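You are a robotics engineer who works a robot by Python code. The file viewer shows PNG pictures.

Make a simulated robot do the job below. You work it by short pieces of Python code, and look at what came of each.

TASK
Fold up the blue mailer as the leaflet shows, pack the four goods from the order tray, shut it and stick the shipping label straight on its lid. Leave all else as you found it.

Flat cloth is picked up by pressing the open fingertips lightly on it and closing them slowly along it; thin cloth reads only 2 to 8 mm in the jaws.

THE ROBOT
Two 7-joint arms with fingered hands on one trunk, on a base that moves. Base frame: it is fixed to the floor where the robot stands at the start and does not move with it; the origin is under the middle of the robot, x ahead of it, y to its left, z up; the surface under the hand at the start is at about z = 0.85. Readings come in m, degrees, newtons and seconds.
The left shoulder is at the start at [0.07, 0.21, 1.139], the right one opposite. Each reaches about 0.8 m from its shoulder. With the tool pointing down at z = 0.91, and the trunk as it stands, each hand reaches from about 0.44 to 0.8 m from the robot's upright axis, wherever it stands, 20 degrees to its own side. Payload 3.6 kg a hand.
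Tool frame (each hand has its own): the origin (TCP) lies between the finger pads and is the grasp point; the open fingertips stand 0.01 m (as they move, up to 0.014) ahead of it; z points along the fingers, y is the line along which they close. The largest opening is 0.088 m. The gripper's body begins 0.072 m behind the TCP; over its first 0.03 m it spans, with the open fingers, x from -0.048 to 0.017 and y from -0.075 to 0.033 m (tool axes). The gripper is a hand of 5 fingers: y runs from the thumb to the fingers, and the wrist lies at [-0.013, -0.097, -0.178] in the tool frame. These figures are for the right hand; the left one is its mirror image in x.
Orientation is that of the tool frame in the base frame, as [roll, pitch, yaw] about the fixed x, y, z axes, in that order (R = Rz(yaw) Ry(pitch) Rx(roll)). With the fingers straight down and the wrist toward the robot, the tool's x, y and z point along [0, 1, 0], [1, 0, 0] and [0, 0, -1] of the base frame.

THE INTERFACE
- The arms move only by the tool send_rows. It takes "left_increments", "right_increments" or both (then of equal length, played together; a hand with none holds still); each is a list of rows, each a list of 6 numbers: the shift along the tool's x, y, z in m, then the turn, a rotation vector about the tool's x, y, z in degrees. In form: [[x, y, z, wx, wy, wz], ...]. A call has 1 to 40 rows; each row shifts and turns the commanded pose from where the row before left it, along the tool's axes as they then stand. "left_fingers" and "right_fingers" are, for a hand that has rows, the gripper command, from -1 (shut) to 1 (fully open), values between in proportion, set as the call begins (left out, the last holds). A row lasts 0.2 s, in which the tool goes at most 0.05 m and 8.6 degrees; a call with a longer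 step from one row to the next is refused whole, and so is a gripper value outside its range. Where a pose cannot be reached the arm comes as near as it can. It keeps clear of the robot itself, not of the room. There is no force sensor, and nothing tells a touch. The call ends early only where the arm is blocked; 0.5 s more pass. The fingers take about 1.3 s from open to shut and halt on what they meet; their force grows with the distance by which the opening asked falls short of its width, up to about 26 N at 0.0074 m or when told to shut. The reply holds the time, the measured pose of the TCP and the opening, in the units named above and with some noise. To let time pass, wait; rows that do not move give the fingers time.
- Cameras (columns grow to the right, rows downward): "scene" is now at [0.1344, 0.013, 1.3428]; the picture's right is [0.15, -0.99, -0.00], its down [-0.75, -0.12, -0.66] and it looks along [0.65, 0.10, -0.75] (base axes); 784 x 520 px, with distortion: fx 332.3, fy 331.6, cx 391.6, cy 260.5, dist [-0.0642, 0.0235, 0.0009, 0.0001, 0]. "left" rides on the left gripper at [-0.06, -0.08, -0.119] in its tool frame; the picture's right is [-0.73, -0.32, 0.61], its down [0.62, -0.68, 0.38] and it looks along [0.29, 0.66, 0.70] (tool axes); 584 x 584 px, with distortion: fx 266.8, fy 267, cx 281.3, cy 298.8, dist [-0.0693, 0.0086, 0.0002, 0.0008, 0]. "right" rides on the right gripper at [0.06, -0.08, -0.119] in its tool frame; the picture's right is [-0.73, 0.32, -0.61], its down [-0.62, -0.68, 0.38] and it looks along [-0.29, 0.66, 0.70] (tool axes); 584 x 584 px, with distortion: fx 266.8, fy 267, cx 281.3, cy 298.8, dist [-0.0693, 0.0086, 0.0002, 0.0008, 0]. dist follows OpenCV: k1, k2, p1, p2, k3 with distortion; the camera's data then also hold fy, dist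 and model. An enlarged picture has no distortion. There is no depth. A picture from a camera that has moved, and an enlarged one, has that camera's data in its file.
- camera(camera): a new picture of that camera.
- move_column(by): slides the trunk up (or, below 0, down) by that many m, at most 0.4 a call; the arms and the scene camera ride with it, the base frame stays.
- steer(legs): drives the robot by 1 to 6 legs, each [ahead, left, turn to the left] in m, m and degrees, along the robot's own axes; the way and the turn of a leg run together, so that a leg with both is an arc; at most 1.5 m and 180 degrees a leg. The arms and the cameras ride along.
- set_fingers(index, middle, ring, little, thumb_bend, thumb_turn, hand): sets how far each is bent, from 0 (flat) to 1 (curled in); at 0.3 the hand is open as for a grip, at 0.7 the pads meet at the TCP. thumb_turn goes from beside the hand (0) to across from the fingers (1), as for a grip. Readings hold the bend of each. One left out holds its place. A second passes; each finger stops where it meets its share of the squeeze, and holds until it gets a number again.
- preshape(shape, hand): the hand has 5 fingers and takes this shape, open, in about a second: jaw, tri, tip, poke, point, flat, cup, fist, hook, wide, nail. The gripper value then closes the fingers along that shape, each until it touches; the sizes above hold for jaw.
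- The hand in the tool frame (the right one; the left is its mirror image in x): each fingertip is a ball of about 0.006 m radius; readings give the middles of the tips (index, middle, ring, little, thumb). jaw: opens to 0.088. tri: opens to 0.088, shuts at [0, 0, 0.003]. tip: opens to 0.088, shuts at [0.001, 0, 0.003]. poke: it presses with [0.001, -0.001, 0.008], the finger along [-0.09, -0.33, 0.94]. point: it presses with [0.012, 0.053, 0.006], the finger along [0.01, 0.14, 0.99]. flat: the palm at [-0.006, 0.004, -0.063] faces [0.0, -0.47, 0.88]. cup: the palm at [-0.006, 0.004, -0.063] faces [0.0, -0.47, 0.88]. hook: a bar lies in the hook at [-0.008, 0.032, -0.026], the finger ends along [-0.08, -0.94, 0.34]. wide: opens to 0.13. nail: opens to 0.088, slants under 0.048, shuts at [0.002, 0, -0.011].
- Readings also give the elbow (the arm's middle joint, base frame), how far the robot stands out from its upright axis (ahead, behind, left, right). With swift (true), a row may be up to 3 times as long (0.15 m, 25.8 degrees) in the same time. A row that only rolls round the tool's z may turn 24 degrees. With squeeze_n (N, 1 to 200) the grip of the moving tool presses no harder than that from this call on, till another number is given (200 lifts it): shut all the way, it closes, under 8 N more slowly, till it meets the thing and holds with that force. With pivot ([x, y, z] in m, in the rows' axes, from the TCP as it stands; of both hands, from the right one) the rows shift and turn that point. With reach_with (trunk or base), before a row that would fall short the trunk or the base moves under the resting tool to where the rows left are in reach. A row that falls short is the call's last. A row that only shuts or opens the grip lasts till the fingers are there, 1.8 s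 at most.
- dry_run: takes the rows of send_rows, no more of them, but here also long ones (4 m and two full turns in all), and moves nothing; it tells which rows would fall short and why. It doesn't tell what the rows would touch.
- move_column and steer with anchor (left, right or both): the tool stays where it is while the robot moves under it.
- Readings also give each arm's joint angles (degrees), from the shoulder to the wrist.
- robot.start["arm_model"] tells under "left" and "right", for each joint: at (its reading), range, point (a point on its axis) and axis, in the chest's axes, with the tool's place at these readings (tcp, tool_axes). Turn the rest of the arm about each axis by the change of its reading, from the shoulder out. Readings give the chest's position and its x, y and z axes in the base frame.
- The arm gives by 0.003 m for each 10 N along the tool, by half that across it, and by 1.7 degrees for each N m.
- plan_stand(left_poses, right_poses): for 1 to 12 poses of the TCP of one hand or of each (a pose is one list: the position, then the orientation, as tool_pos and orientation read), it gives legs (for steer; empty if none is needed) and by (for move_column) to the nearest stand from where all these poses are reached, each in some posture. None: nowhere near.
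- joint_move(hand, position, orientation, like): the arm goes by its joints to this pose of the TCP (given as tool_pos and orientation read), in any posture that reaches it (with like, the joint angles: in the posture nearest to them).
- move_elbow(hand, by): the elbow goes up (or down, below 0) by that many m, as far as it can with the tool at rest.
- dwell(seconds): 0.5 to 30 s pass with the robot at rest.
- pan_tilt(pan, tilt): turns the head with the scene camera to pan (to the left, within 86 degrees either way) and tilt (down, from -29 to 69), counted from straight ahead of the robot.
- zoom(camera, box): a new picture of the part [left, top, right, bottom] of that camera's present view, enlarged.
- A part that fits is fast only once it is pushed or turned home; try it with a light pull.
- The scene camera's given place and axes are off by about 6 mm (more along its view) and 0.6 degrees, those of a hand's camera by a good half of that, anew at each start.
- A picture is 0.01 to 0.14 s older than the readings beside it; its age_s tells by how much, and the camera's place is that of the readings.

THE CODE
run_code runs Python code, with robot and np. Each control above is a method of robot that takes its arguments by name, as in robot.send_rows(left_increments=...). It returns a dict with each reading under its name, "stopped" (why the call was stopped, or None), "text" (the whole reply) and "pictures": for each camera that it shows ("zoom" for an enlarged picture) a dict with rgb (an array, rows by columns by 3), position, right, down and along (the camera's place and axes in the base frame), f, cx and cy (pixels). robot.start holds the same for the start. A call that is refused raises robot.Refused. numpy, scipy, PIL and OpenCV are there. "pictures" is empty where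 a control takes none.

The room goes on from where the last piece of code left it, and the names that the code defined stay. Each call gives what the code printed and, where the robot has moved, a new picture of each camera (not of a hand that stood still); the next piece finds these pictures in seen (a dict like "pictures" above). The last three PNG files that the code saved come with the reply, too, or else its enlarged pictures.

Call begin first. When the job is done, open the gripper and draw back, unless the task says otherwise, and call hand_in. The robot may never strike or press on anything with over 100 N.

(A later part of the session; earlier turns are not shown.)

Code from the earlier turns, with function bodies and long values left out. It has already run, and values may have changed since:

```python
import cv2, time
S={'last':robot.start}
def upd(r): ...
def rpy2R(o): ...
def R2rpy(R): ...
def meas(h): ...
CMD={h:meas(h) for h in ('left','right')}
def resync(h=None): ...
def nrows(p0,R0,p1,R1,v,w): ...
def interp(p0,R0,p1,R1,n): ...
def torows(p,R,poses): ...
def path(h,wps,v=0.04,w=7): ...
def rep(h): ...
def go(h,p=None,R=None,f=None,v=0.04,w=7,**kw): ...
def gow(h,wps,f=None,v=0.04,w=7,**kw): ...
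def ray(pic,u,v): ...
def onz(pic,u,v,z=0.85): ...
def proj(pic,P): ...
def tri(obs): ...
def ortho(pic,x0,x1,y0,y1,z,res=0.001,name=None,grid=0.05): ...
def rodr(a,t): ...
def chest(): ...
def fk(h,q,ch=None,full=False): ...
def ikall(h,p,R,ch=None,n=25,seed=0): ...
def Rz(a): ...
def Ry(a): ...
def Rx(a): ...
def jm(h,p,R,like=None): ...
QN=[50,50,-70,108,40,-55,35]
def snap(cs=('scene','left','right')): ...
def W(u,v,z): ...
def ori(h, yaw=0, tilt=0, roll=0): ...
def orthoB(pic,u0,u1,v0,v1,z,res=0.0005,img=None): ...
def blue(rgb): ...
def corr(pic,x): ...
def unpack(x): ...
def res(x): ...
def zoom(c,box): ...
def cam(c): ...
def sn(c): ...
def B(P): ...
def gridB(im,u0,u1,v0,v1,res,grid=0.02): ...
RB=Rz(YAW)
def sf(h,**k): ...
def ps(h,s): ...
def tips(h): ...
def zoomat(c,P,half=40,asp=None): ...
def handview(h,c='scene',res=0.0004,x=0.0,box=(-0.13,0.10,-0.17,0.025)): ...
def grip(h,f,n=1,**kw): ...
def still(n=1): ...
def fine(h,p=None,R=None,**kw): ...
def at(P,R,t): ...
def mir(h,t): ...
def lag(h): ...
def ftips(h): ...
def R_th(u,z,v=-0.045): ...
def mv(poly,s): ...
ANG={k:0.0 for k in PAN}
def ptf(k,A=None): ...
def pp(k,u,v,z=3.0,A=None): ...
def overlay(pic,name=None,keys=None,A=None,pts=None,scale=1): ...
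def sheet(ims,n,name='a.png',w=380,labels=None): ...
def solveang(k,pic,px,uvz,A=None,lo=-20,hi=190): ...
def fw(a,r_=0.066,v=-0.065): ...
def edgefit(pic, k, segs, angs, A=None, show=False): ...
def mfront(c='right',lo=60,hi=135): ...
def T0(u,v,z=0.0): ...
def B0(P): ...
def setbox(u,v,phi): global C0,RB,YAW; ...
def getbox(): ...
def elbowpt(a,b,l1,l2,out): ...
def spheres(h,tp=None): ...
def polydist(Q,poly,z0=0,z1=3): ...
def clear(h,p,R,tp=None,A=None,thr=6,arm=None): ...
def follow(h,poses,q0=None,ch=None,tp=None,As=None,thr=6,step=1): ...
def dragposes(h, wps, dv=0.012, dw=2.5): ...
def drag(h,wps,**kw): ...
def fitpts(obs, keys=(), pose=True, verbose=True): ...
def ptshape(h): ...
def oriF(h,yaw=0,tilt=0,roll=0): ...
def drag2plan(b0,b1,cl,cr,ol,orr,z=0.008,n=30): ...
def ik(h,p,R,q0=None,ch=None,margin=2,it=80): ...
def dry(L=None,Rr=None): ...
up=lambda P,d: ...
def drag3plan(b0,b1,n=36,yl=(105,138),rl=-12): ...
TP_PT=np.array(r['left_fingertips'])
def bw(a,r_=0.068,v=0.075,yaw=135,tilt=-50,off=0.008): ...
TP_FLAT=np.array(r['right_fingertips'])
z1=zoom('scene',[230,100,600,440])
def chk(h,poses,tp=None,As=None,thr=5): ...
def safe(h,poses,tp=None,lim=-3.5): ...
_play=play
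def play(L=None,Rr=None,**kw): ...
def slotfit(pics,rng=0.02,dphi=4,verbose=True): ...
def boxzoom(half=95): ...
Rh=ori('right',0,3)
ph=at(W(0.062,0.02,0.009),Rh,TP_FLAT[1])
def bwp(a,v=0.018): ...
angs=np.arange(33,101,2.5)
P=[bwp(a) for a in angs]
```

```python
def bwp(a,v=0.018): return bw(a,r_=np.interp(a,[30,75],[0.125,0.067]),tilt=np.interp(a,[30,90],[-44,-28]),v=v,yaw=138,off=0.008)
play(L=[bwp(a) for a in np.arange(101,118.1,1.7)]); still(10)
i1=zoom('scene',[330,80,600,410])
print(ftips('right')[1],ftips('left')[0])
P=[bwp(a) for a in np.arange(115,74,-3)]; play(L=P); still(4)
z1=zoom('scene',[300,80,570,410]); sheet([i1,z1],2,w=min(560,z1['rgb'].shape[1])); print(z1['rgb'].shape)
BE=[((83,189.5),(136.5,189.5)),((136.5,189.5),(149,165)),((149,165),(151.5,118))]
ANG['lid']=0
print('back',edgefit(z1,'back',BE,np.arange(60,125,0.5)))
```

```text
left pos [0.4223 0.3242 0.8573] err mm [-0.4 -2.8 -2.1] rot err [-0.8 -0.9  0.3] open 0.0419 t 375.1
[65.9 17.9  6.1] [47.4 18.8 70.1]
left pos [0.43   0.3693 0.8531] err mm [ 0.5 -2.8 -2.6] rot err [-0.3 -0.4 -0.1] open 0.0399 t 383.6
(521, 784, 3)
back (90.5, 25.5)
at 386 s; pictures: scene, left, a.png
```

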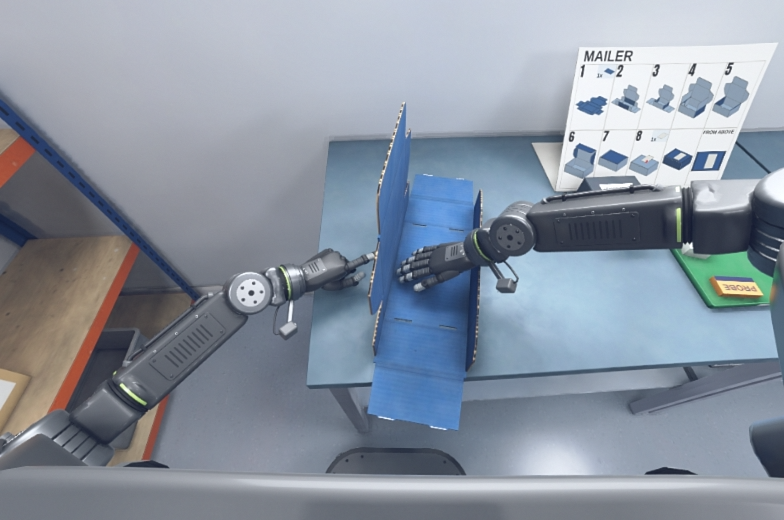

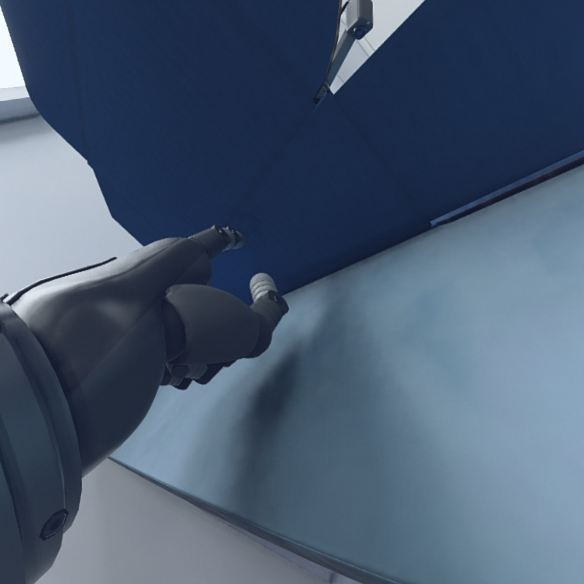

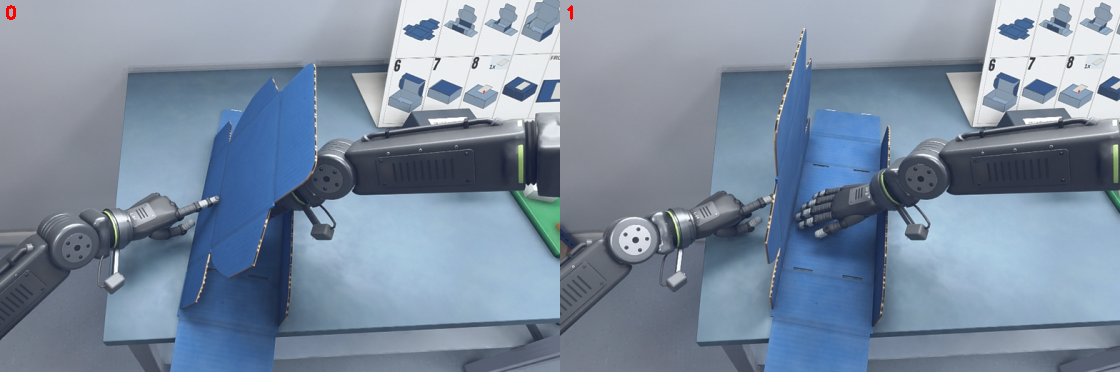

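```python
ANG['back']=90.5
gow('left',[(CMD['left'][0]+RB@[0.05,0.03,0.02],None,0.015),(CMD['left'][0]+RB@[0.08,0.08,0.15],None)],quiet=True)
P=path('right',[(CMD['right'][0]+RB@[-0.01,0,0.02],None,0.008),(CMD['right'][0]+RB@[-0.08,0,0.14],None,0.025)]); print(chk('right',P)); play(Rr=P,quiet=True)
ps('right','jaw'); grip('right',0.3); ps('left','point'); still(); TPL=np.array(S['last']['left_fingertips'])
slotfit([boxzoom(),cam('right')])
zs=zoom('scene',[300,80,570,410])
print('lid',edgefit(zs,'tuck',[((373.5,-80),(373.5,80)),((310,105),(355,105))],np.arange(-20,20,0.5)),edgefit(zs,'lid',[((373.5,-80),(373.5,80)),((310,105),(355,105))],np.arange(-20,20,0.5)))
overlay(zs,'a.png');
b0=getbox(); b1=(-0.07,0.02,0)
def drag4plan(b0,b1,n=36,yl=(70,45)):
    L=[];Rr=[];bs=[]
    for i in range(n+1):
        t=i/n; b=np.array(b0)*(1-t)+np.array(b1)*t; bs.append(b); setbox(*b)
        Rl=ori('left',yl[0]+(yl[1]-yl[0])*t,-5,0); L.append((at(W(0.069,0.10,0.022),Rl,TPL[0]),Rl))
        Rg=ori('right',0,0); Rr.append((W(-0.0765,-0.085,0.035),Rg))
    setbox(*b0); return L,Rr,bs
L,Rr,bs=drag4plan(b0,b1); ql=QN; qr=None
for i in range(0,37,12):
    setbox(*bs[i]); ql=follow('left',[L[i]],ql,tp=TPL,thr=8); qr=follow('right',[Rr[i]],qr,thr=8)
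setbox(*b0)
```

```text
{'middle-base': (2.3, 0)}
slotfit score 228 shift mm -1.0 0.0 dphi 0.50 [-0.0739, 0.0243, 79.78]
lid (-5.0, 21.5) (-1.5, 28.3)
0 err 0.0 [ 104  -13 -142  128   47  -79  166] {'index-back': -0.3, 'index-lid': 7.7, 'little-beL': 3.6, 'palm-beL': 3.1, 'ring-beL': -6.4, 'middle-beL': -7.6, 'index-beL': 1.7, 'index-lfL': 4.3, 'ring-lfL': 7.3, 'middle-lfL': -5.1, 'palm-lfL': -4.3}
0 err 0.0 [ 74  42 -94  75 116 -51 -62] {}
0 err 0.0 [  84   30 -126  129   17  -78  115] {'index-back': -0.2, 'little-beL': -6.3, 'palm-beL': 3.1, 'ring-beL': -6.6, 'middle-beL': -5.3, 'index-beL': 4.0, 'index-lfL': 7.7, 'ring-lfL': 2.8, 'middle-lfL': -4.8, 'palm-lfL': -3.7}
0 err 0.0 [ 74  56 -98 101  84 -35 -12] {}
0 err 0.0 [  77   44 -112  119   20  -52   79] {'index-back': -0.2, 'little-beL': -6.5, 'palm-beL': 4.2, 'ring-beL': -7.6, 'middle-beL': -0.1, 'index-beL': 6.0, 'palm-lfL': -0.2, 'ring-lfL': 0.7, 'middle-lfL': -1.3}
0 err 0.0 [ 64  63 -91 121  40 -47  47] {}
0 err 0.0 [  79   40 -109  100   47  -29   41] {'index-back': -0.2, 'little-beL': -5.8, 'palm-beL': 3.8, 'ring-beL': -1.5, 'middle-beL': 5.3, 'index-beL': 7.7, 'palm-lfL': 5.0, 'ring-lfL': 1.6, 'middle-lfL': 3.4}
0 err 0.0 [ 63  56 -96 133  22 -75  87] {}
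at 394 s; pictures: scene, right, left, a.png
```

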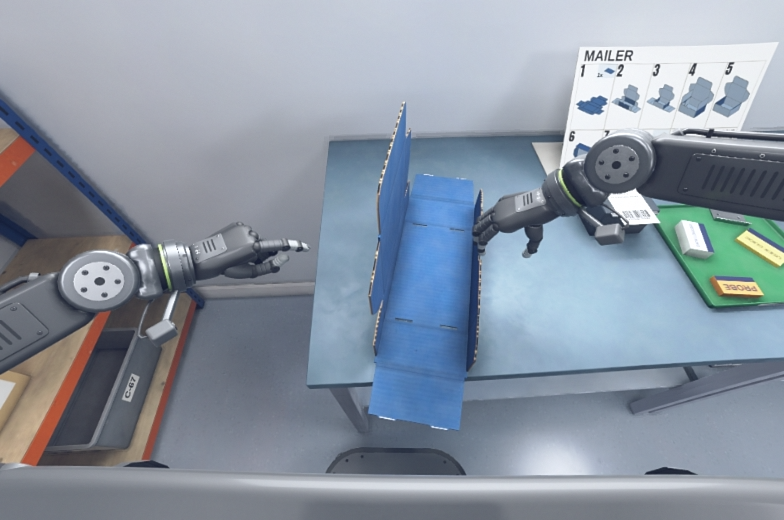

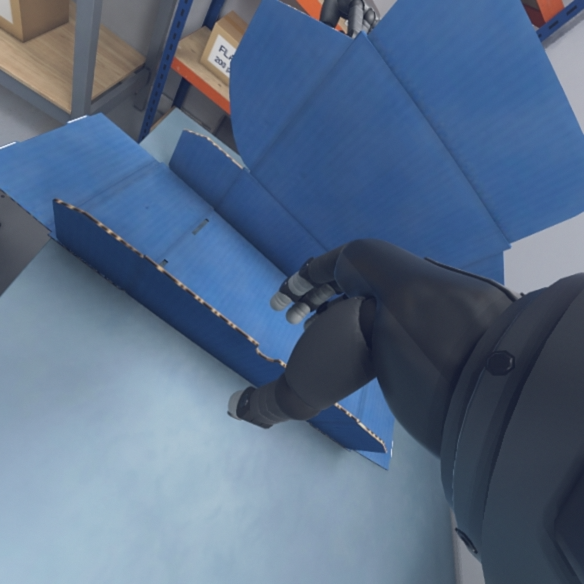

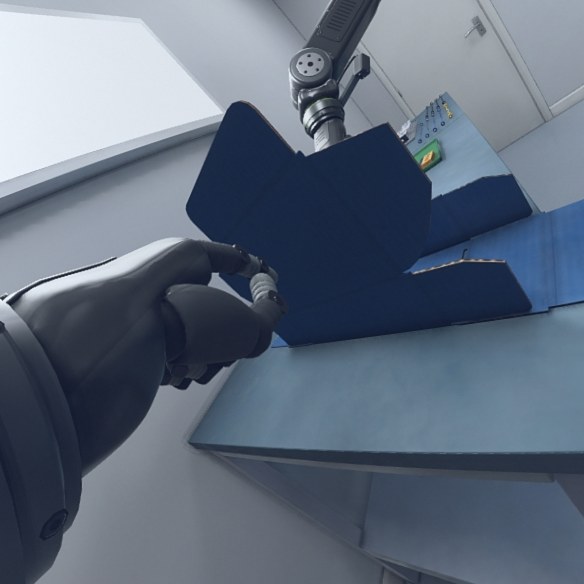

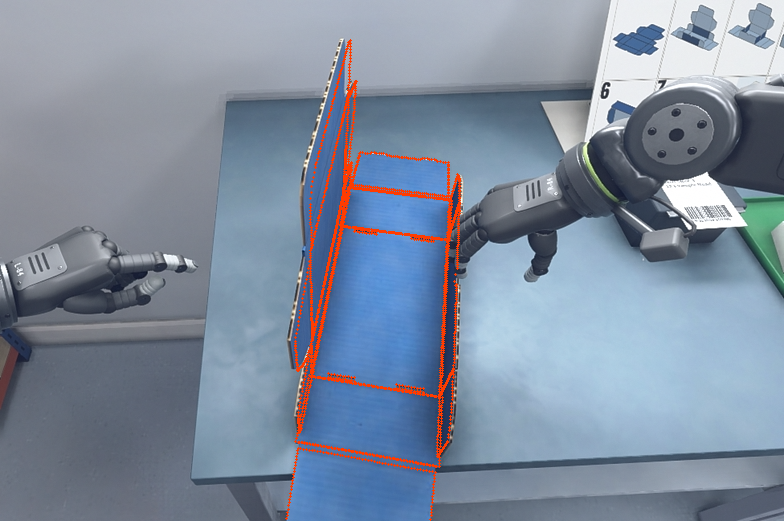

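```python
ANG['lid']=-1.5
c,Cc=chest(); ch=(c+Cc@[-0.07,-0.10,0.03],Cc)
def drag4plan(b0,b1,n=36,yl=(55,35),rl=0):
    L=[];Rr=[];bs=[]
    for i in range(n+1):
        t=i/n; b=np.array(b0)*(1-t)+np.array(b1)*t; bs.append(b); setbox(*b)
        Rl=ori('left',yl[0]+(yl[1]-yl[0])*t,-12,rl); L.append((at(W(-0.0835,0.10,0.025),Rl,TPL[0]),Rl))
        Rg=ori('right',0,0); Rr.append((W(-0.0765,-0.085,0.035),Rg))
    setbox(*b0); return L,Rr,bs
L,Rr,bs=drag4plan(b0,b1); ql=[60,20,-90,100,0,-60,90]; qr=None
for i in range(0,37,9):
    setbox(*bs[i]); ql=follow('left',[L[i]],ql,ch=ch,tp=TPL,thr=8); qr=follow('right',[Rr[i]],qr,ch=ch,thr=8)
    print('   wrists',B0(fk('left',ql,ch,True)[2][5]),B0(fk('right',qr,ch,True)[2][5]),'elbows',B0(fk('left',ql,ch,True)[2][3]),B0(fk('right',qr,ch,True)[2][3]))
setbox(*b0)
```

```text
0 err 0.0 [-11 -21 -42 100 -66 -79  59] {'index-front': -0.7, 'little-feL': -6.5, 'palm-feL': 1.7, 'ring-feL': -7.1, 'middle-feL': 2.1, 'index-feL': 5.8}
0 err 0.0 [ 71  12 -88  37 116 -57 -71] {}
   wrists [-0.3628 -0.0946  0.1673] [-0.0086 -0.1636  0.2129] elbows [-0.5905  0.0833  0.1204] [-0.2741 -0.252   0.2988]
0 err 0.0 [-18 -10 -38 117 -50 -69  41] {'index-front': -0.7, 'little-feL': -7.5, 'palm-feL': 1.7, 'ring-feL': -2.5, 'middle-feL': 5.8, 'index-feL': 6.9}
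0 err 0.0 [ 71  30 -93  70  95 -38 -28] {}
   wrists [-0.3851 -0.006   0.1672] [-0.0757 -0.1757  0.2128] elbows [-0.6296  0.1433  0.1072] [-0.2994 -0.3402  0.3056]
0 err 0.0 [-19   5 -29 128 -25 -64  24] {'index-front': -0.7, 'index-feL': 8.0, 'ring-feL': 1.9, 'little-feL': -2.8, 'palm-feL': 3.2}
0 err 0.0 [ 69  37 -95  91  58 -38  25] {}
   wrists [-0.3796  0.0857  0.1672] [-0.1424 -0.164   0.2128] elbows [-0.6295  0.2222  0.0997] [-0.3213 -0.3767  0.3045]
0 err 0.0 [-13  24 -23 128   5 -58  16] {'index-front': -0.7, 'palm-feL': 6.4, 'ring-feL': 6.4, 'little-feL': 2.9}
0 err 0.0 [ 62  38 -89 104  33 -57  59] {}
   wrists [-0.3466  0.1719  0.1672] [-0.2007 -0.1299  0.2128] elbows [-0.5898  0.326   0.1149] [-0.3361 -0.3808  0.2788]
0 err 0.0 [ -2  42 -24 119  35 -47   3] {'index-front': -0.7}
0 err 0.0 [  70   32 -102  110   27  -74   93] {}
   wrists [-0.289   0.2444  0.1672] [-0.2434 -0.0777  0.2128] elbows [-0.5328  0.4062  0.1616] [-0.3081 -0.3505  0.2969]
at 394 s; pictures: none, as the robot has not moved
```

```python
b1=(-0.04,0.03,45)
def drag5plan(b0,b1,n=18):
    L=[];Rr=[];bs=[]
    for i in range(n+1):
        t=i/n; b=np.array(b0)*(1-t)+np.array(b1)*t; bs.append(b); setbox(*b)
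        Rl=ori('left',140-14*t,-25,-8*t); L.append((at(W(0.0835,-0.06,0.025),Rl,TPL[0]),Rl))
        Rg=ori('right',0,0); Rr.append((W(-0.0765,0.09,0.035),Rg))
    setbox(*b0); return L,Rr,bs
L,Rr,bs=drag5plan(b0,b1); ql=None; qr=None
for i in range(0,19,6):
    setbox(*bs[i]); ql=follow('left',[L[i]],ql,tp=TPL,thr=8); qr=follow('right',[Rr[i]],qr,thr=8)
setbox(*b0)
l0=(L[0][0]+RB@[0.02,0,0],L[0][1])
PL=path('left',[up(l0,0.10),(*l0,0.02)]); print(chk('left',PL)); dry(L=PL[::2]+L[::2])
PR=path('right',[up(Rr[0],0.09),(*Rr[0],0.015)]); print(chk('right',PR)); dry(Rr=PR[::2]+Rr[::2]);
```

```text
0 err 0.0 [ 30  31 -44  88  78 -37 -43] {'index-back': -0.3}
0 err 0.0 [  77   60 -106  120   86  -36  -26] {}
0 err 0.0 [ 38  24 -44  71  93 -47 -60] {'index-back': -0.3}
0 err 0.0 [ 68  58 -97 124  64 -39   2] {}
0 err 0.0 [ 48  14 -45  48 102 -58 -76] {'index-back': -0.3}
0 err 0.0 [ 61  53 -90 126  48 -47  24] {}
0 err 14.1 [ 63  -1 -44   8 107 -71 -97] {'index-back': -0.3}
0 err 0.0 [ 58  47 -87 126  36 -57  42] {}
{}
left hand would fall short: row 15 (row 15: the arm is stretched; short by 0.008 m and 2.0 degrees; the last pose is in reach with the trunk moved by -0.05 m; with reach_with the robot looks for a place from which the rows are in reach)
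left fingertips at the last pose, as now bent (base frame): [[0.597, 0.249, 0.873], [0.604, 0.325, 0.889], [0.616, 0.331, 0.89], [0.626, 0.334, 0.893], [0.588, 0.281, 0.883]]
{}
every row is in reach
right fingertips at the last pose, as now bent (base frame): [[0.398, 0.254, 0.881], [0.409, 0.246, 0.881], [0.42, 0.237, 0.884], [0.43, 0.229, 0.895], [0.358, 0.198, 0.881]]
at 394 s; pictures: scene
```

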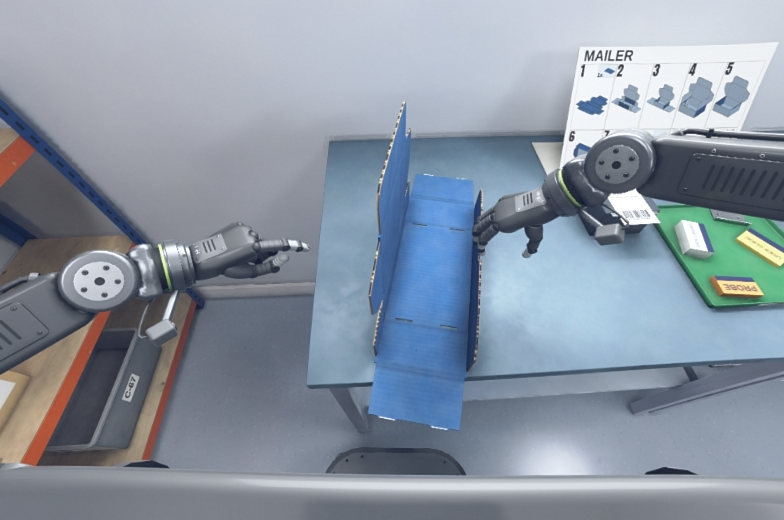

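```python
b1=(-0.062,0.03,45); L,Rr,bs=drag5plan(b0,b1)
play(L=PL,Rr=PR,quiet=True); fine('left'); fine('right')
grip('right',-0.5); grip('right',-1,squeeze_n=12)
play(L=path('left',[L[0]],0.006),quiet=True)
play(L=L[1:],Rr=Rr[1:]); setbox(*bs[-1])
grip('right',0.3,squeeze_n=200)
play(L=path('left',[(CMD['left'][0]+RB@[0.03,0.01,0.01],None,0.01),(CMD['left'][0]+RB@[0.04,0.26,0.08],None)]),Rr=path('right',[up(CMD['right'],0.09)],0.015),quiet=True)
slotfit([boxzoom(),cam('right')],rng=0.025,dphi=8)
```

```text
left pos [0.5151 0.3609 0.8522] err mm [-0.3  0.9 -0.1] rot err [-0.1  0.   0.2] open 0.0805 t 399.0
right pos [0.3673 0.1486 0.8847] err mm [-0.5 -0.  -0.3] rot err [-0.1 -0.2  0. ] open 0.0572 t 401.1
left pos [0.5761 0.298  0.8509] err mm [1.5 0.8 0. ] rot err [ 0. -0. -0.] open 0.0805 t 410.2
right pos [0.3548 0.2226 0.8846] err mm [-2.5  0.  -0.4] rot err [-0.   0.3  0. ] open 0.0004 t 410.2
slotfit score 213 shift mm -6.5 -5.0 dphi -3.25 [-0.0631, 0.0219, 41.75]
at 415 s; pictures: scene, right, left, 423_zoom.png
```

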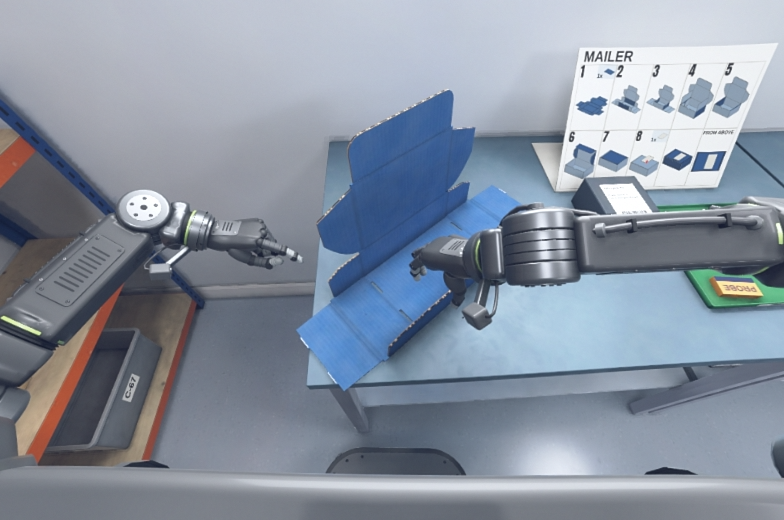

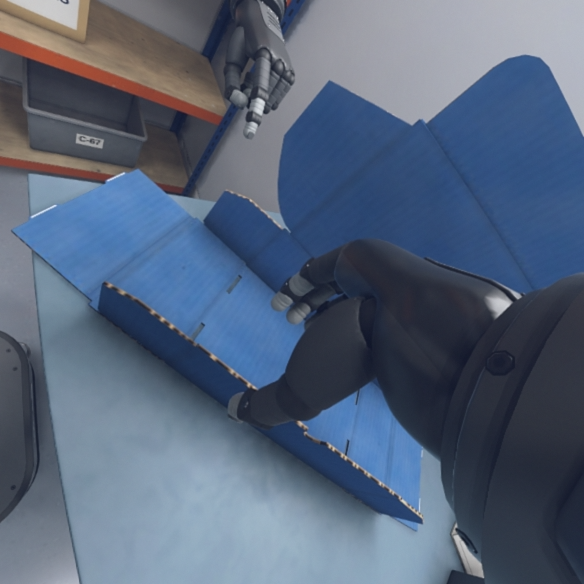

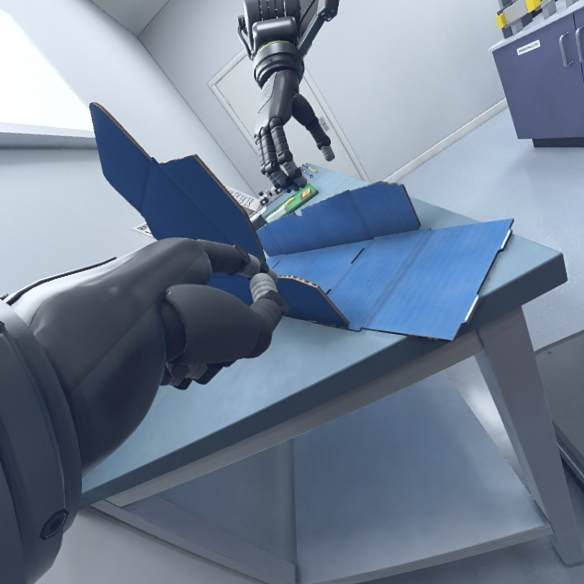

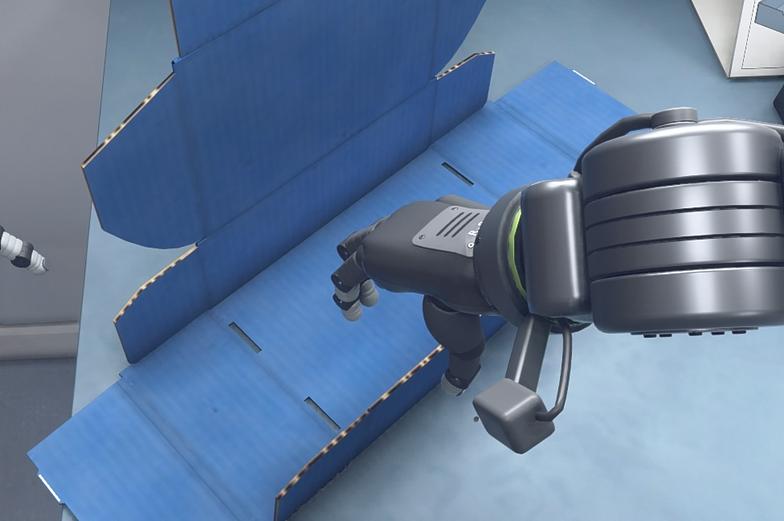

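```python
PL=path('left',[(T0(-0.12,0.36,0.20),oriF('left',45,-15)),(T0(-0.16,0.33,0.20),oriF('left',25,-12))]); PR=path('right',[(T0(-0.10,-0.10,0.16),oriF('right',40,0))])
print(chk('left',PL),chk('right',PR)); play(L=PL,Rr=PR,quiet=True)
r=upd(robot.steer(legs=[[-0.05,-0.08,0]])); resync(); print(r['stopped'],r['robot x, y, heading'],r['left_joint angles'],r['right_joint angles'])
b0=getbox(); b1=(-0.05,0.02,0)
L,Rr,bs=drag4plan(b0,b1,n=20,yl=(35,30)); ql=qr=None
for i in range(0,21,10):
    setbox(*bs[i]); ql=follow('left',[L[i]],ql,tp=TPL,thr=8); qr=follow('right',[Rr[i]],qr,thr=8)
setbox(*b0)
l0=(L[0][0]+RB@[-0.015,0,0],L[0][1])
PL=path('left',[up(l0,0.12),(*l0,0.02)]); print(chk('left',PL)); dry(L=PL[::2]+L[::2])
PR=path('right',[up(Rr[0],0.09),(*Rr[0],0.015)]); print(chk('right',PR)); dry(Rr=PR[::2]+Rr[::2]);
```

```text
{} {}
None [-0.0682, 0.1634, 4.5] [16.0, 100.4, -24.2, 144.0, 57.6, -34.2, 42.6] [88.9, 69.9, -94.8, 124.7, 75.7, -49.9, 18.1]
0 err 0.0 [-20  -7 -37 127 -45 -72  33] {'index-front': -0.7}
0 err 0.0 [ 72  43 -94  96  63 -40  20] {}
0 err 0.0 [-15   9 -24 133 -10 -68  15] {'index-front': -0.7}
0 err 0.0 [ 66  43 -90 109  37 -57  57] {}
0 err 0.0 [ -3  32 -19 125  26 -59   6] {'index-front': -0.7}
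0 err 0.0 [  76   36 -104  115   31  -73   93] {}
{}
left hand would fall short: row 1, 2, 3, 4, 5, 6, 7, 8, 9, 10, 11, 12, 13 (row 1: joint 4 at its end (1 is at the shoulder); short by 0.038 m and 6.0 degrees; another posture of the arm reaches the last pose; with reach_with the robot looks for a place from which the rows are in reach)
left fingertips at the last pose, as now bent (base frame): [[0.397, 0.309, 0.874], [0.344, 0.354, 0.909], [0.347, 0.367, 0.913], [0.35, 0.376, 0.917], [0.368, 0.318, 0.89]]
{}
every row is in reach
right fingertips at the last pose, as now bent (base frame): [[0.454, 0.131, 0.882], [0.455, 0.117, 0.882], [0.458, 0.103, 0.885], [0.458, 0.091, 0.895], [0.385, 0.118, 0.882]]
at 419 s; pictures: scene, right, left
```

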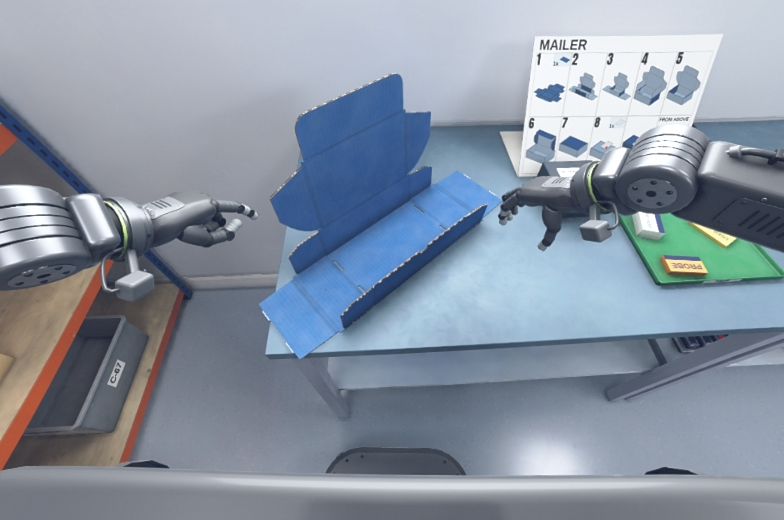

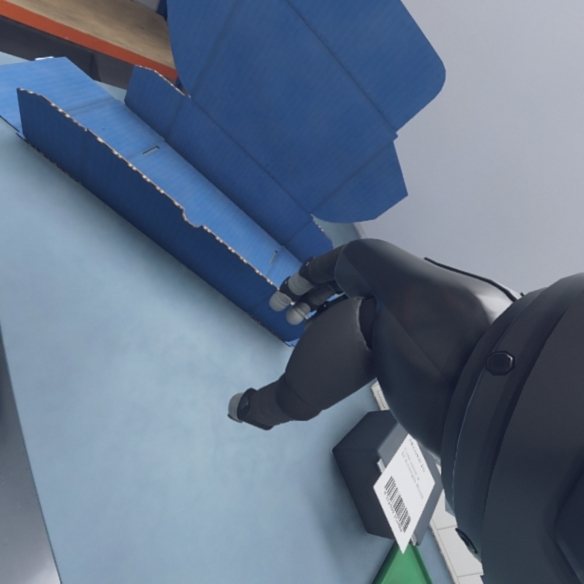

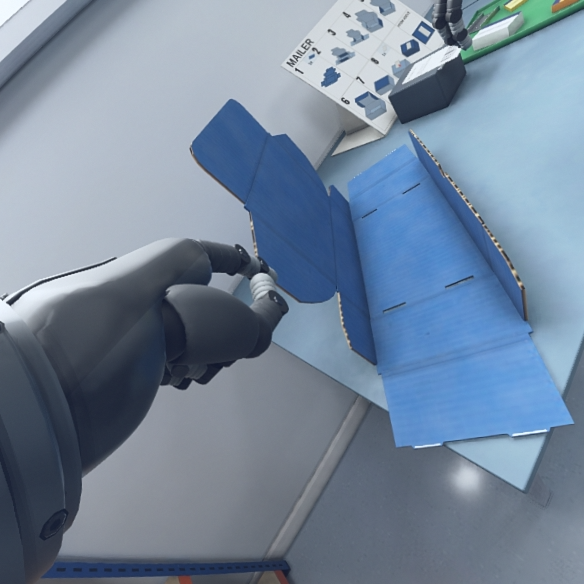

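```python
r=upd(robot.move_column(by=0.10,anchor='both')); resync(); print(r['stopped'],r['chest position'],r['left_joint angles'],r['right_joint angles'])
PL=path('left',[up(l0,0.12),(*l0,0.02)]); print(chk('left',PL)); t1=dry(L=PL[::2]+L[::2])
PR=path('right',[up(Rr[0],0.09),(*Rr[0],0.015)]); print(chk('right',PR)); t2=dry(Rr=PR[::2]+Rr[::2]);
```

```text
None [-0.0638, 0.1659, 1.319] [9.6, 88.5, -37.1, 138.6, 30.4, -32.1, 49.7] [77.0, 66.5, -100.4, 119.4, 60.0, -38.3, 22.9]
{}
left hand would fall short: row 2, 3, 4 (row 2: joint 4 at its end (1 is at the shoulder); short by 0.066 m and 10.0 degrees; another posture of the arm reaches the last pose; with reach_with the robot looks for a place from which the rows are in reach)
left fingertips at the last pose, as now bent (base frame): [[0.396, 0.308, 0.875], [0.343, 0.353, 0.91], [0.346, 0.366, 0.914], [0.349, 0.375, 0.918], [0.367, 0.317, 0.892]]
{}
every row is in reach
right fingertips at the last pose, as now bent (base frame): [[0.454, 0.13, 0.882], [0.455, 0.116, 0.882], [0.458, 0.102, 0.885], [0.458, 0.09, 0.895], [0.385, 0.117, 0.882]]
at 421 s; pictures: scene
```

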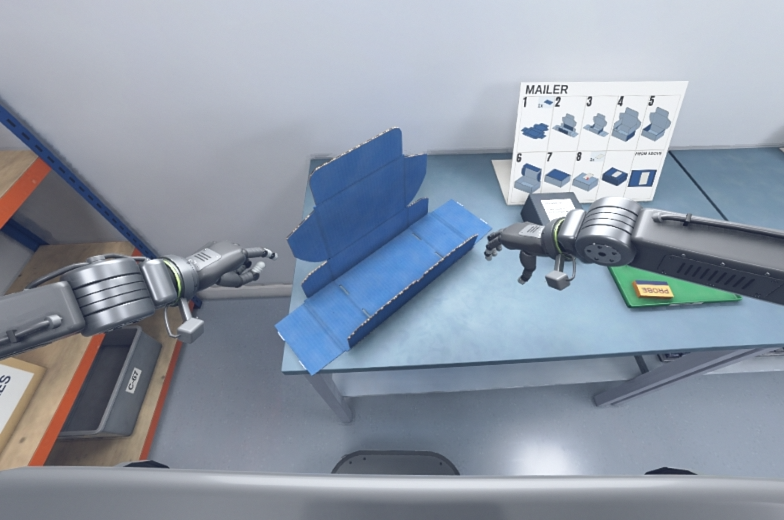

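```python
Rm=oriF('left',25,-12)
PL=path('left',[(at(W(-0.05,0.27,0.10),Rm,TPL[0]),Rm),(at(W(-0.11,0.22,0.055),Rm,TPL[0]),Rm),(at(W(-0.115,0.15,0.04),l0[1],TPL[0]),l0[1]),(*l0,0.02)],v=0.03)
w=chk('left',PL); print(w,len(PL)); t1=dry(L=PL[::2]+L[::2])
if 'every row' in t1 and not w:
    play(L=PL,Rr=PR,quiet=True); fine('left'); fine('right')
    grip('right',-0.5); grip('right',-1,squeeze_n=12)
    play(L=path('left',[L[0]],0.006),quiet=True)
    play(L=L[1:],Rr=Rr[1:]); setbox(*bs[-1])
    grip('right',0.3,squeeze_n=200)
    play(L=path('left',[(CMD['left'][0]+RB@[-0.02,0.01,0.01],None,0.01),(CMD['left'][0]+RB@[-0.02,0.15,0.10],None)]),Rr=path('right',[up(CMD['right'],0.085)],0.015),quiet=True)
    slotfit([boxzoom(),cam('right')],rng=0.025,dphi=8)
```

```text
{} 18
every row is in reach
left fingertips at the last pose, as now bent (base frame): [[0.396, 0.308, 0.875], [0.343, 0.353, 0.91], [0.346, 0.366, 0.914], [0.349, 0.375, 0.918], [0.367, 0.317, 0.891]]
left pos [0.2843 0.2126 0.8642] err mm [1.5 0.  0.8] rot err [-0.2 -0.1  0.3] open 0.0805 t 428.4
right pos [0.4839 0.1027 0.8843] err mm [-1.2  0.9 -0.7] rot err [-0.1 -0.1  0. ] open 0.0583 t 431.0
left pos [0.3565 0.34   0.8646] err mm [1.7 1.4 1.2] rot err [ 0.4 -0.2  0.5] open 0.0805 t 440.4
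right pos [0.4191 0.1224 0.8842] err mm [-0.8 -1.  -0.8] rot err [ 0.2  0.  -0. ] open 0.0003 t 440.4
slotfit score 155 shift mm 7.5 -8.5 dphi -4.25 [-0.0425, 0.0115, -4.25]
at 444 s; pictures: scene, right, left, 452_zoom.png
```

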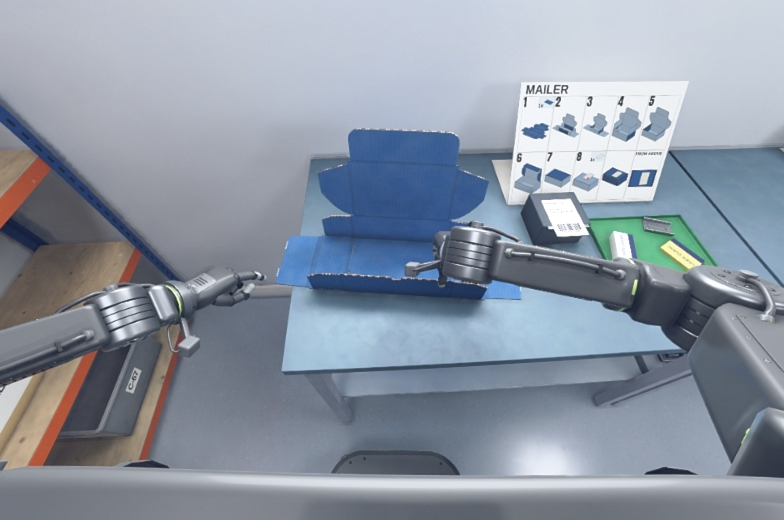

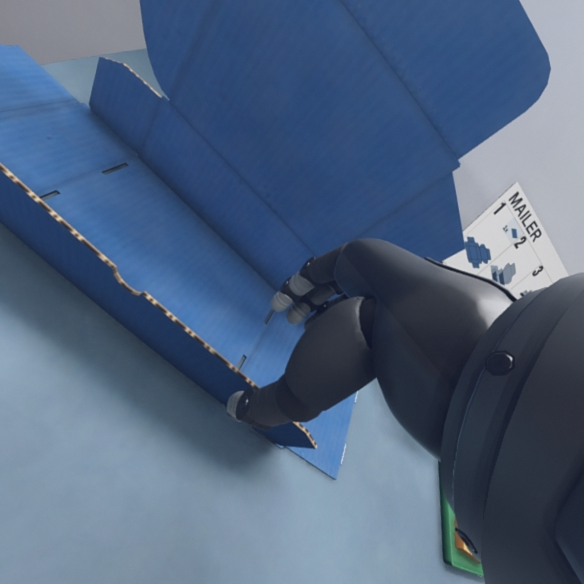

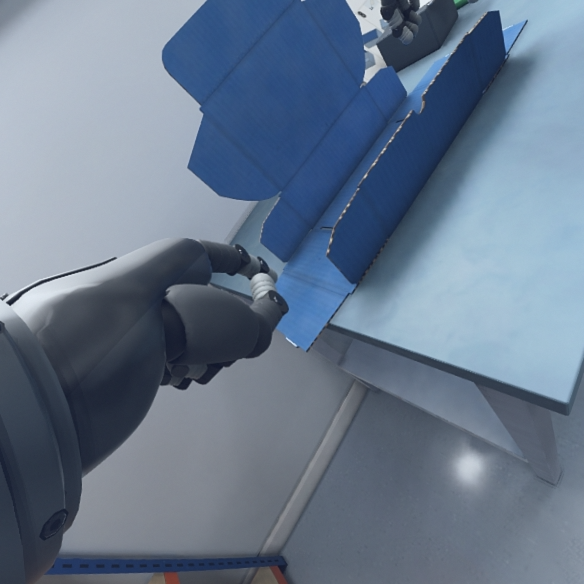

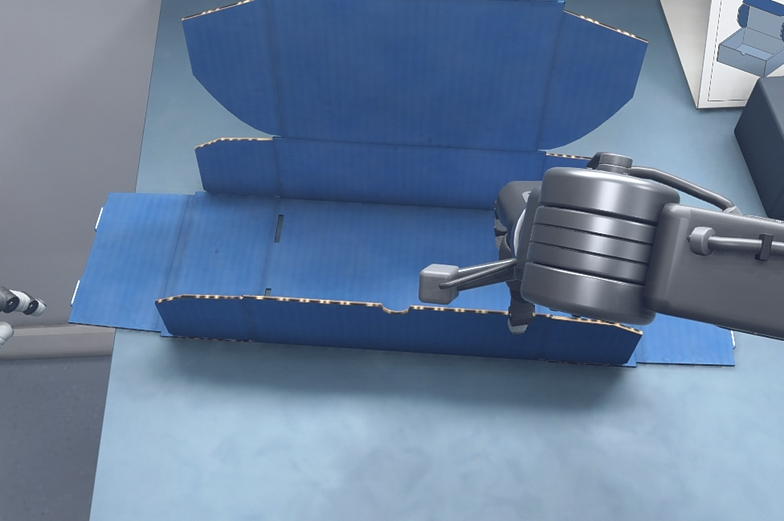

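```python
Rg=ori('right',0,0)
go('right',W(-0.0765,0.04,0.12),Rg,quiet=True); go('right',W(-0.0765,0.04,0.035),Rg,v=0.015,quiet=True); fine('right')
grip('right',-0.5); grip('right',-1,squeeze_n=12)
b=getbox(); drag('right',[(b[0]-0.065,b[1]+0.003,b[2]+4)],dv=0.008)
grip('right',0.3,squeeze_n=200); go('right',CMD['right'][0]+[0,0,0.09],v=0.02,quiet=True)
go('right',W(-0.02,-0.10,0.16),ori('right',65,0),quiet=True)
slotfit([boxzoom(),cam('right')],rng=0.02,dphi=6)
TPF={'left':TP_PT,'right':TP_PT*[-1,1,1]}
def earp(h,which,a,r_=0.056,z=0.04):
    s=1 if h=='left' else -1; f=1 if which=='f' else -1; t=np.radians(a)
    yaw=np.interp(a,[0,60,120],[58,66,80]) if f>0 else np.interp(a,[0,60,120],[108,95,82]); R=ori(h,yaw,-12 if f>0 else -17)
    u=-0.0762+r_*np.sin(t)-0.0075*np.cos(t); v=0.118+r_*np.cos(t)+0.0075*np.sin(t)
    return (at(W(u*f,v*s,z),R,TPF[h][0]),R)
angs=[-15,0,20,40,60,80,100,125]
for h,n in (('left','L'),('right','R')):
    for wh in 'fb':
        print(h,wh); follow(h,[earp(h,wh,a) for a in angs],q0=QN,tp=TPF[h],As=[dict(ANG,**{wh+'e'+n:max(a,0)}) for a in angs],thr=7,step=2)
```

```text
right pos [0.4202 0.2464 0.8862] err mm [0.9 0.5 1.2] rot err [-0.1  0.4 -0.1] open 0.056 t 449.6
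right pos [0.3537 0.2367 0.8856] err mm [ 1.9 -0.7  0.6] rot err [0.1 0.1 0.2] open 0.0 t 455.0
slotfit score 161 shift mm -1.5 -8.5 dphi -6.00 [-0.109, 0.006, -6.25]
left f
0 err 0.0 [ 24  65 -68  96 123 -23 -83] {}
2 err 0.0 [ 20  57 -52  87 113 -36 -79] {'index-feL': -0.5}
4 err 0.0 [ 24  47 -47  78 105 -48 -80] {'index-feL': -0.3}
6 err 0.0 [ 31  39 -50  69 104 -56 -85] {'index-feL': 0.1}
7 err 0.0 [ 34  37 -54  68 104 -58 -86] {'index-feL': 0.3}
left b
0 err 109.5 [  61   14  -68    9  115  -79 -129] {}
2 err 80.1 [  59   16  -70    9  121  -79 -129] {'index-beL': 0.0}
4 err 35.9 [  56   16  -68    9  123  -79 -125] {'index-beL': 0.0}
6 err 0.1 [  51   18  -59   18  118  -76 -117] {'index-beL': -0.0}
7 err 0.0 [  46   24  -57   36  116  -67 -105] {'index-beL': -0.0}
right f
0 err 0.0 [ 33  72 -89 108  33   1  15] {}
2 err 0.0 [  56   68 -111  101   24    7   31] {'index-feR': -0.5}
4 err 0.0 [  62   60 -115   92    0   13   57] {'index-feR': -0.3}
6 err 0.0 [  60   53 -108   84  -24   21   77] {'index-feR': 0.1}
7 err 0.0 [  58   50 -104   83  -34   25   83] {'index-feR': 0.3}
right b
0 err 73.9 [  57   22  -65   16  119  -77 -124] {'wrist-PRN': -11.5}
2 err 49.1 [  55   24  -65   16  122  -77 -124] {'index-beR': 0.0}
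4 err 0.1 [  49   27  -61   25  123  -77 -117] {'index-beR': 0.0}
6 err 0.0 [ 35  36 -52  56 115 -60 -98] {'index-beR': -0.0}
7 err 0.0 [ 32  35 -49  61 110 -55 -91] {'index-beR': -0.0}
at 461 s; pictures: scene, right, 468_zoom.png
```

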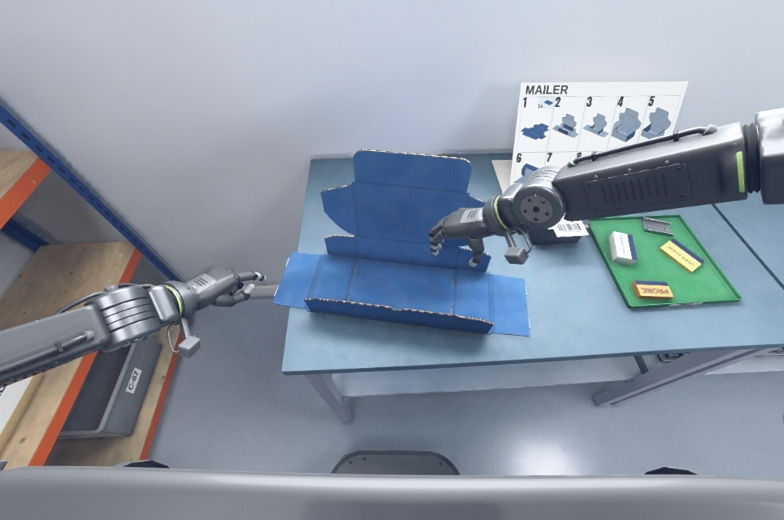

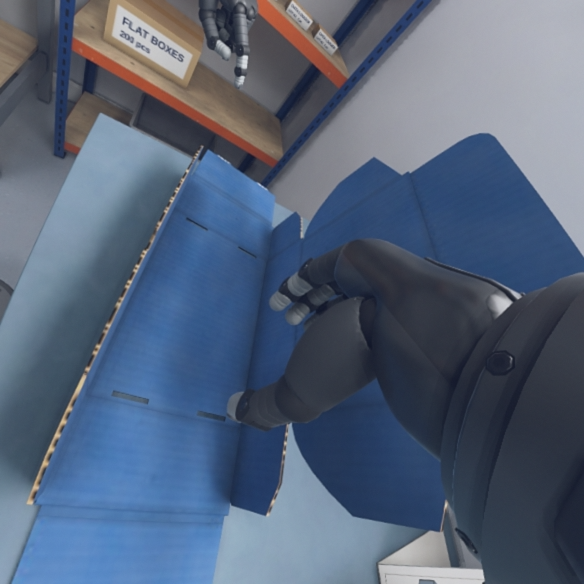

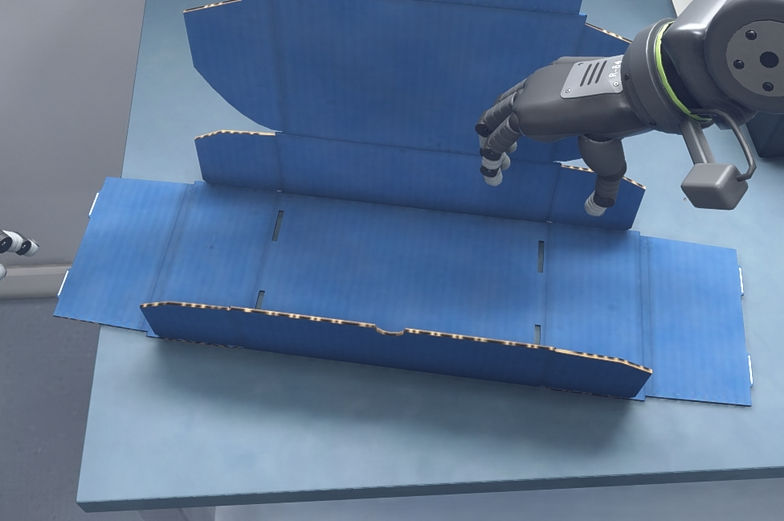

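```python
slotfit([boxzoom(),cam('right')],rng=0.015,dphi=6)
go('left',T0(-0.12,0.36,0.22),oriF('left',45,-10),quiet=True); go('right',T0(-0.15,-0.20,0.22),oriF('right',55,-10),quiet=True)
r=upd(robot.steer(legs=[[0.04,0,0]])); r=upd(robot.move_column(by=-0.05)); resync(); print(r['stopped'],r['robot x, y, heading'],r['chest position'])
def earp(h,which,a,r_=0.056,z=0.04):
    s=1 if h=='left' else -1; f=1 if which=='f' else -1; t=np.radians(a)
    yaw=np.interp(a,[0,60,120],[58,66,78]) if f>0 else np.interp(a,[0,60,120],[85,82,80]); R=ori(h,yaw,-12 if f>0 else -15)
    u=-0.0762+r_*np.sin(t)-0.0075*np.cos(t); v=0.118+r_*np.cos(t)+0.0075*np.sin(t)
    return (at(W(u*f,v*s,z),R,TPF[h][0]),R)
for h,n in (('right','R'),('left','L')):
    for wh in 'b':
        print(h,wh); follow(h,[earp(h,wh,a) for a in angs],q0=QN,tp=TPF[h],As=[dict(ANG,**{wh+'e'+n:max(a,0)}) for a in angs],thr=9,step=1)
ps('left','jaw'); r=grip('left',-1); TP_CL=np.array(r['left_fingertips']); print(TP_CL)
def holdpose(h,u=0.0,v=0.0,yaw=65,z=0.009):
    R=ori(h,yaw,0); return (at(W(u,v,z),R,[0,0,0.003]),R)
print(clear('left',*holdpose('left'),A=dict(ANG,feR=125,beR=125),thr=15),ik('left',*holdpose('left')))
```

```text
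slotfit score 270 shift mm -2.5 -0.5 dphi -2.00 [-0.1116, 0.0058, -8.25]
None [-0.0237, 0.1661, 4.4] [-0.0254, 0.1699, 1.2694]
right b
0 err 0.0 [ 43  46 -58  58 122 -62 -95] {}
1 err 0.0 [ 38  47 -53  63 119 -62 -93] {'index-beR': -1.1}
2 err 0.0 [ 32  50 -49  71 117 -59 -90] {'index-beR': 0.0}
3 err 0.0 [ 27  52 -46  78 114 -56 -86] {'index-beR': 0.0}
4 err 0.0 [ 23  53 -43  84 111 -53 -82] {'index-beR': 0.0}
5 err 0.0 [ 21  53 -42  88 108 -50 -77] {'index-beR': 0.0}
6 err 0.0 [ 20  51 -43  90 104 -48 -73] {'index-beR': -0.0}
7 err 0.0 [ 22  49 -44  90 100 -47 -69] {'index-beR': -0.0}
left b
0 err 15.4 [  64   19 -100   12  155  -79 -119] {}
1 err 8.0 [  65   21 -107   14  162  -79 -120] {'index-beL': -1.1}
2 err 0.0 [  57   30  -74   32  131  -75 -110] {'index-beL': 0.0}
3 err 0.0 [  52   37  -68   48  125  -70 -103] {'index-beL': 0.0}
4 err 0.0 [ 47  41 -65  58 122 -66 -98] {'index-beL': 0.0}
5 err 0.0 [ 44  42 -62  65 119 -63 -93] {'index-beL': 0.0}
6 err 0.0 [ 42  42 -61  69 116 -60 -89] {'index-beL': -0.0}
7 err 0.0 [ 42  40 -60  70 113 -58 -86] {'index-beL': -0.0}
[[-0.0064 -0.0004  0.0026]
 [ 0.0089  0.0013  0.0032]
 [ 0.0225  0.0028  0.0004]
 [ 0.0359  0.0041 -0.0098]
 [ 0.0011  0.0036 -0.0007]]
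{'thumb-base': 3.2, 'little-base': 12.8, 'ring-base': 2.6, 'middle-base': -0.2, 'index-base': 0.4, 'index-TABLE': 3.4, 'ring-TABLE': 5.6, 'thumb-TABLE': 6.2, 'middle-TABLE': 2.8} (array([ 42.9119,  26.9377, -69.1795,  93.4085,  58.9784, -52.4874, -16.6768]), 6.977294149115752e-08)
at 473 s; pictures: scene, right, left, 472_zoom.png
```

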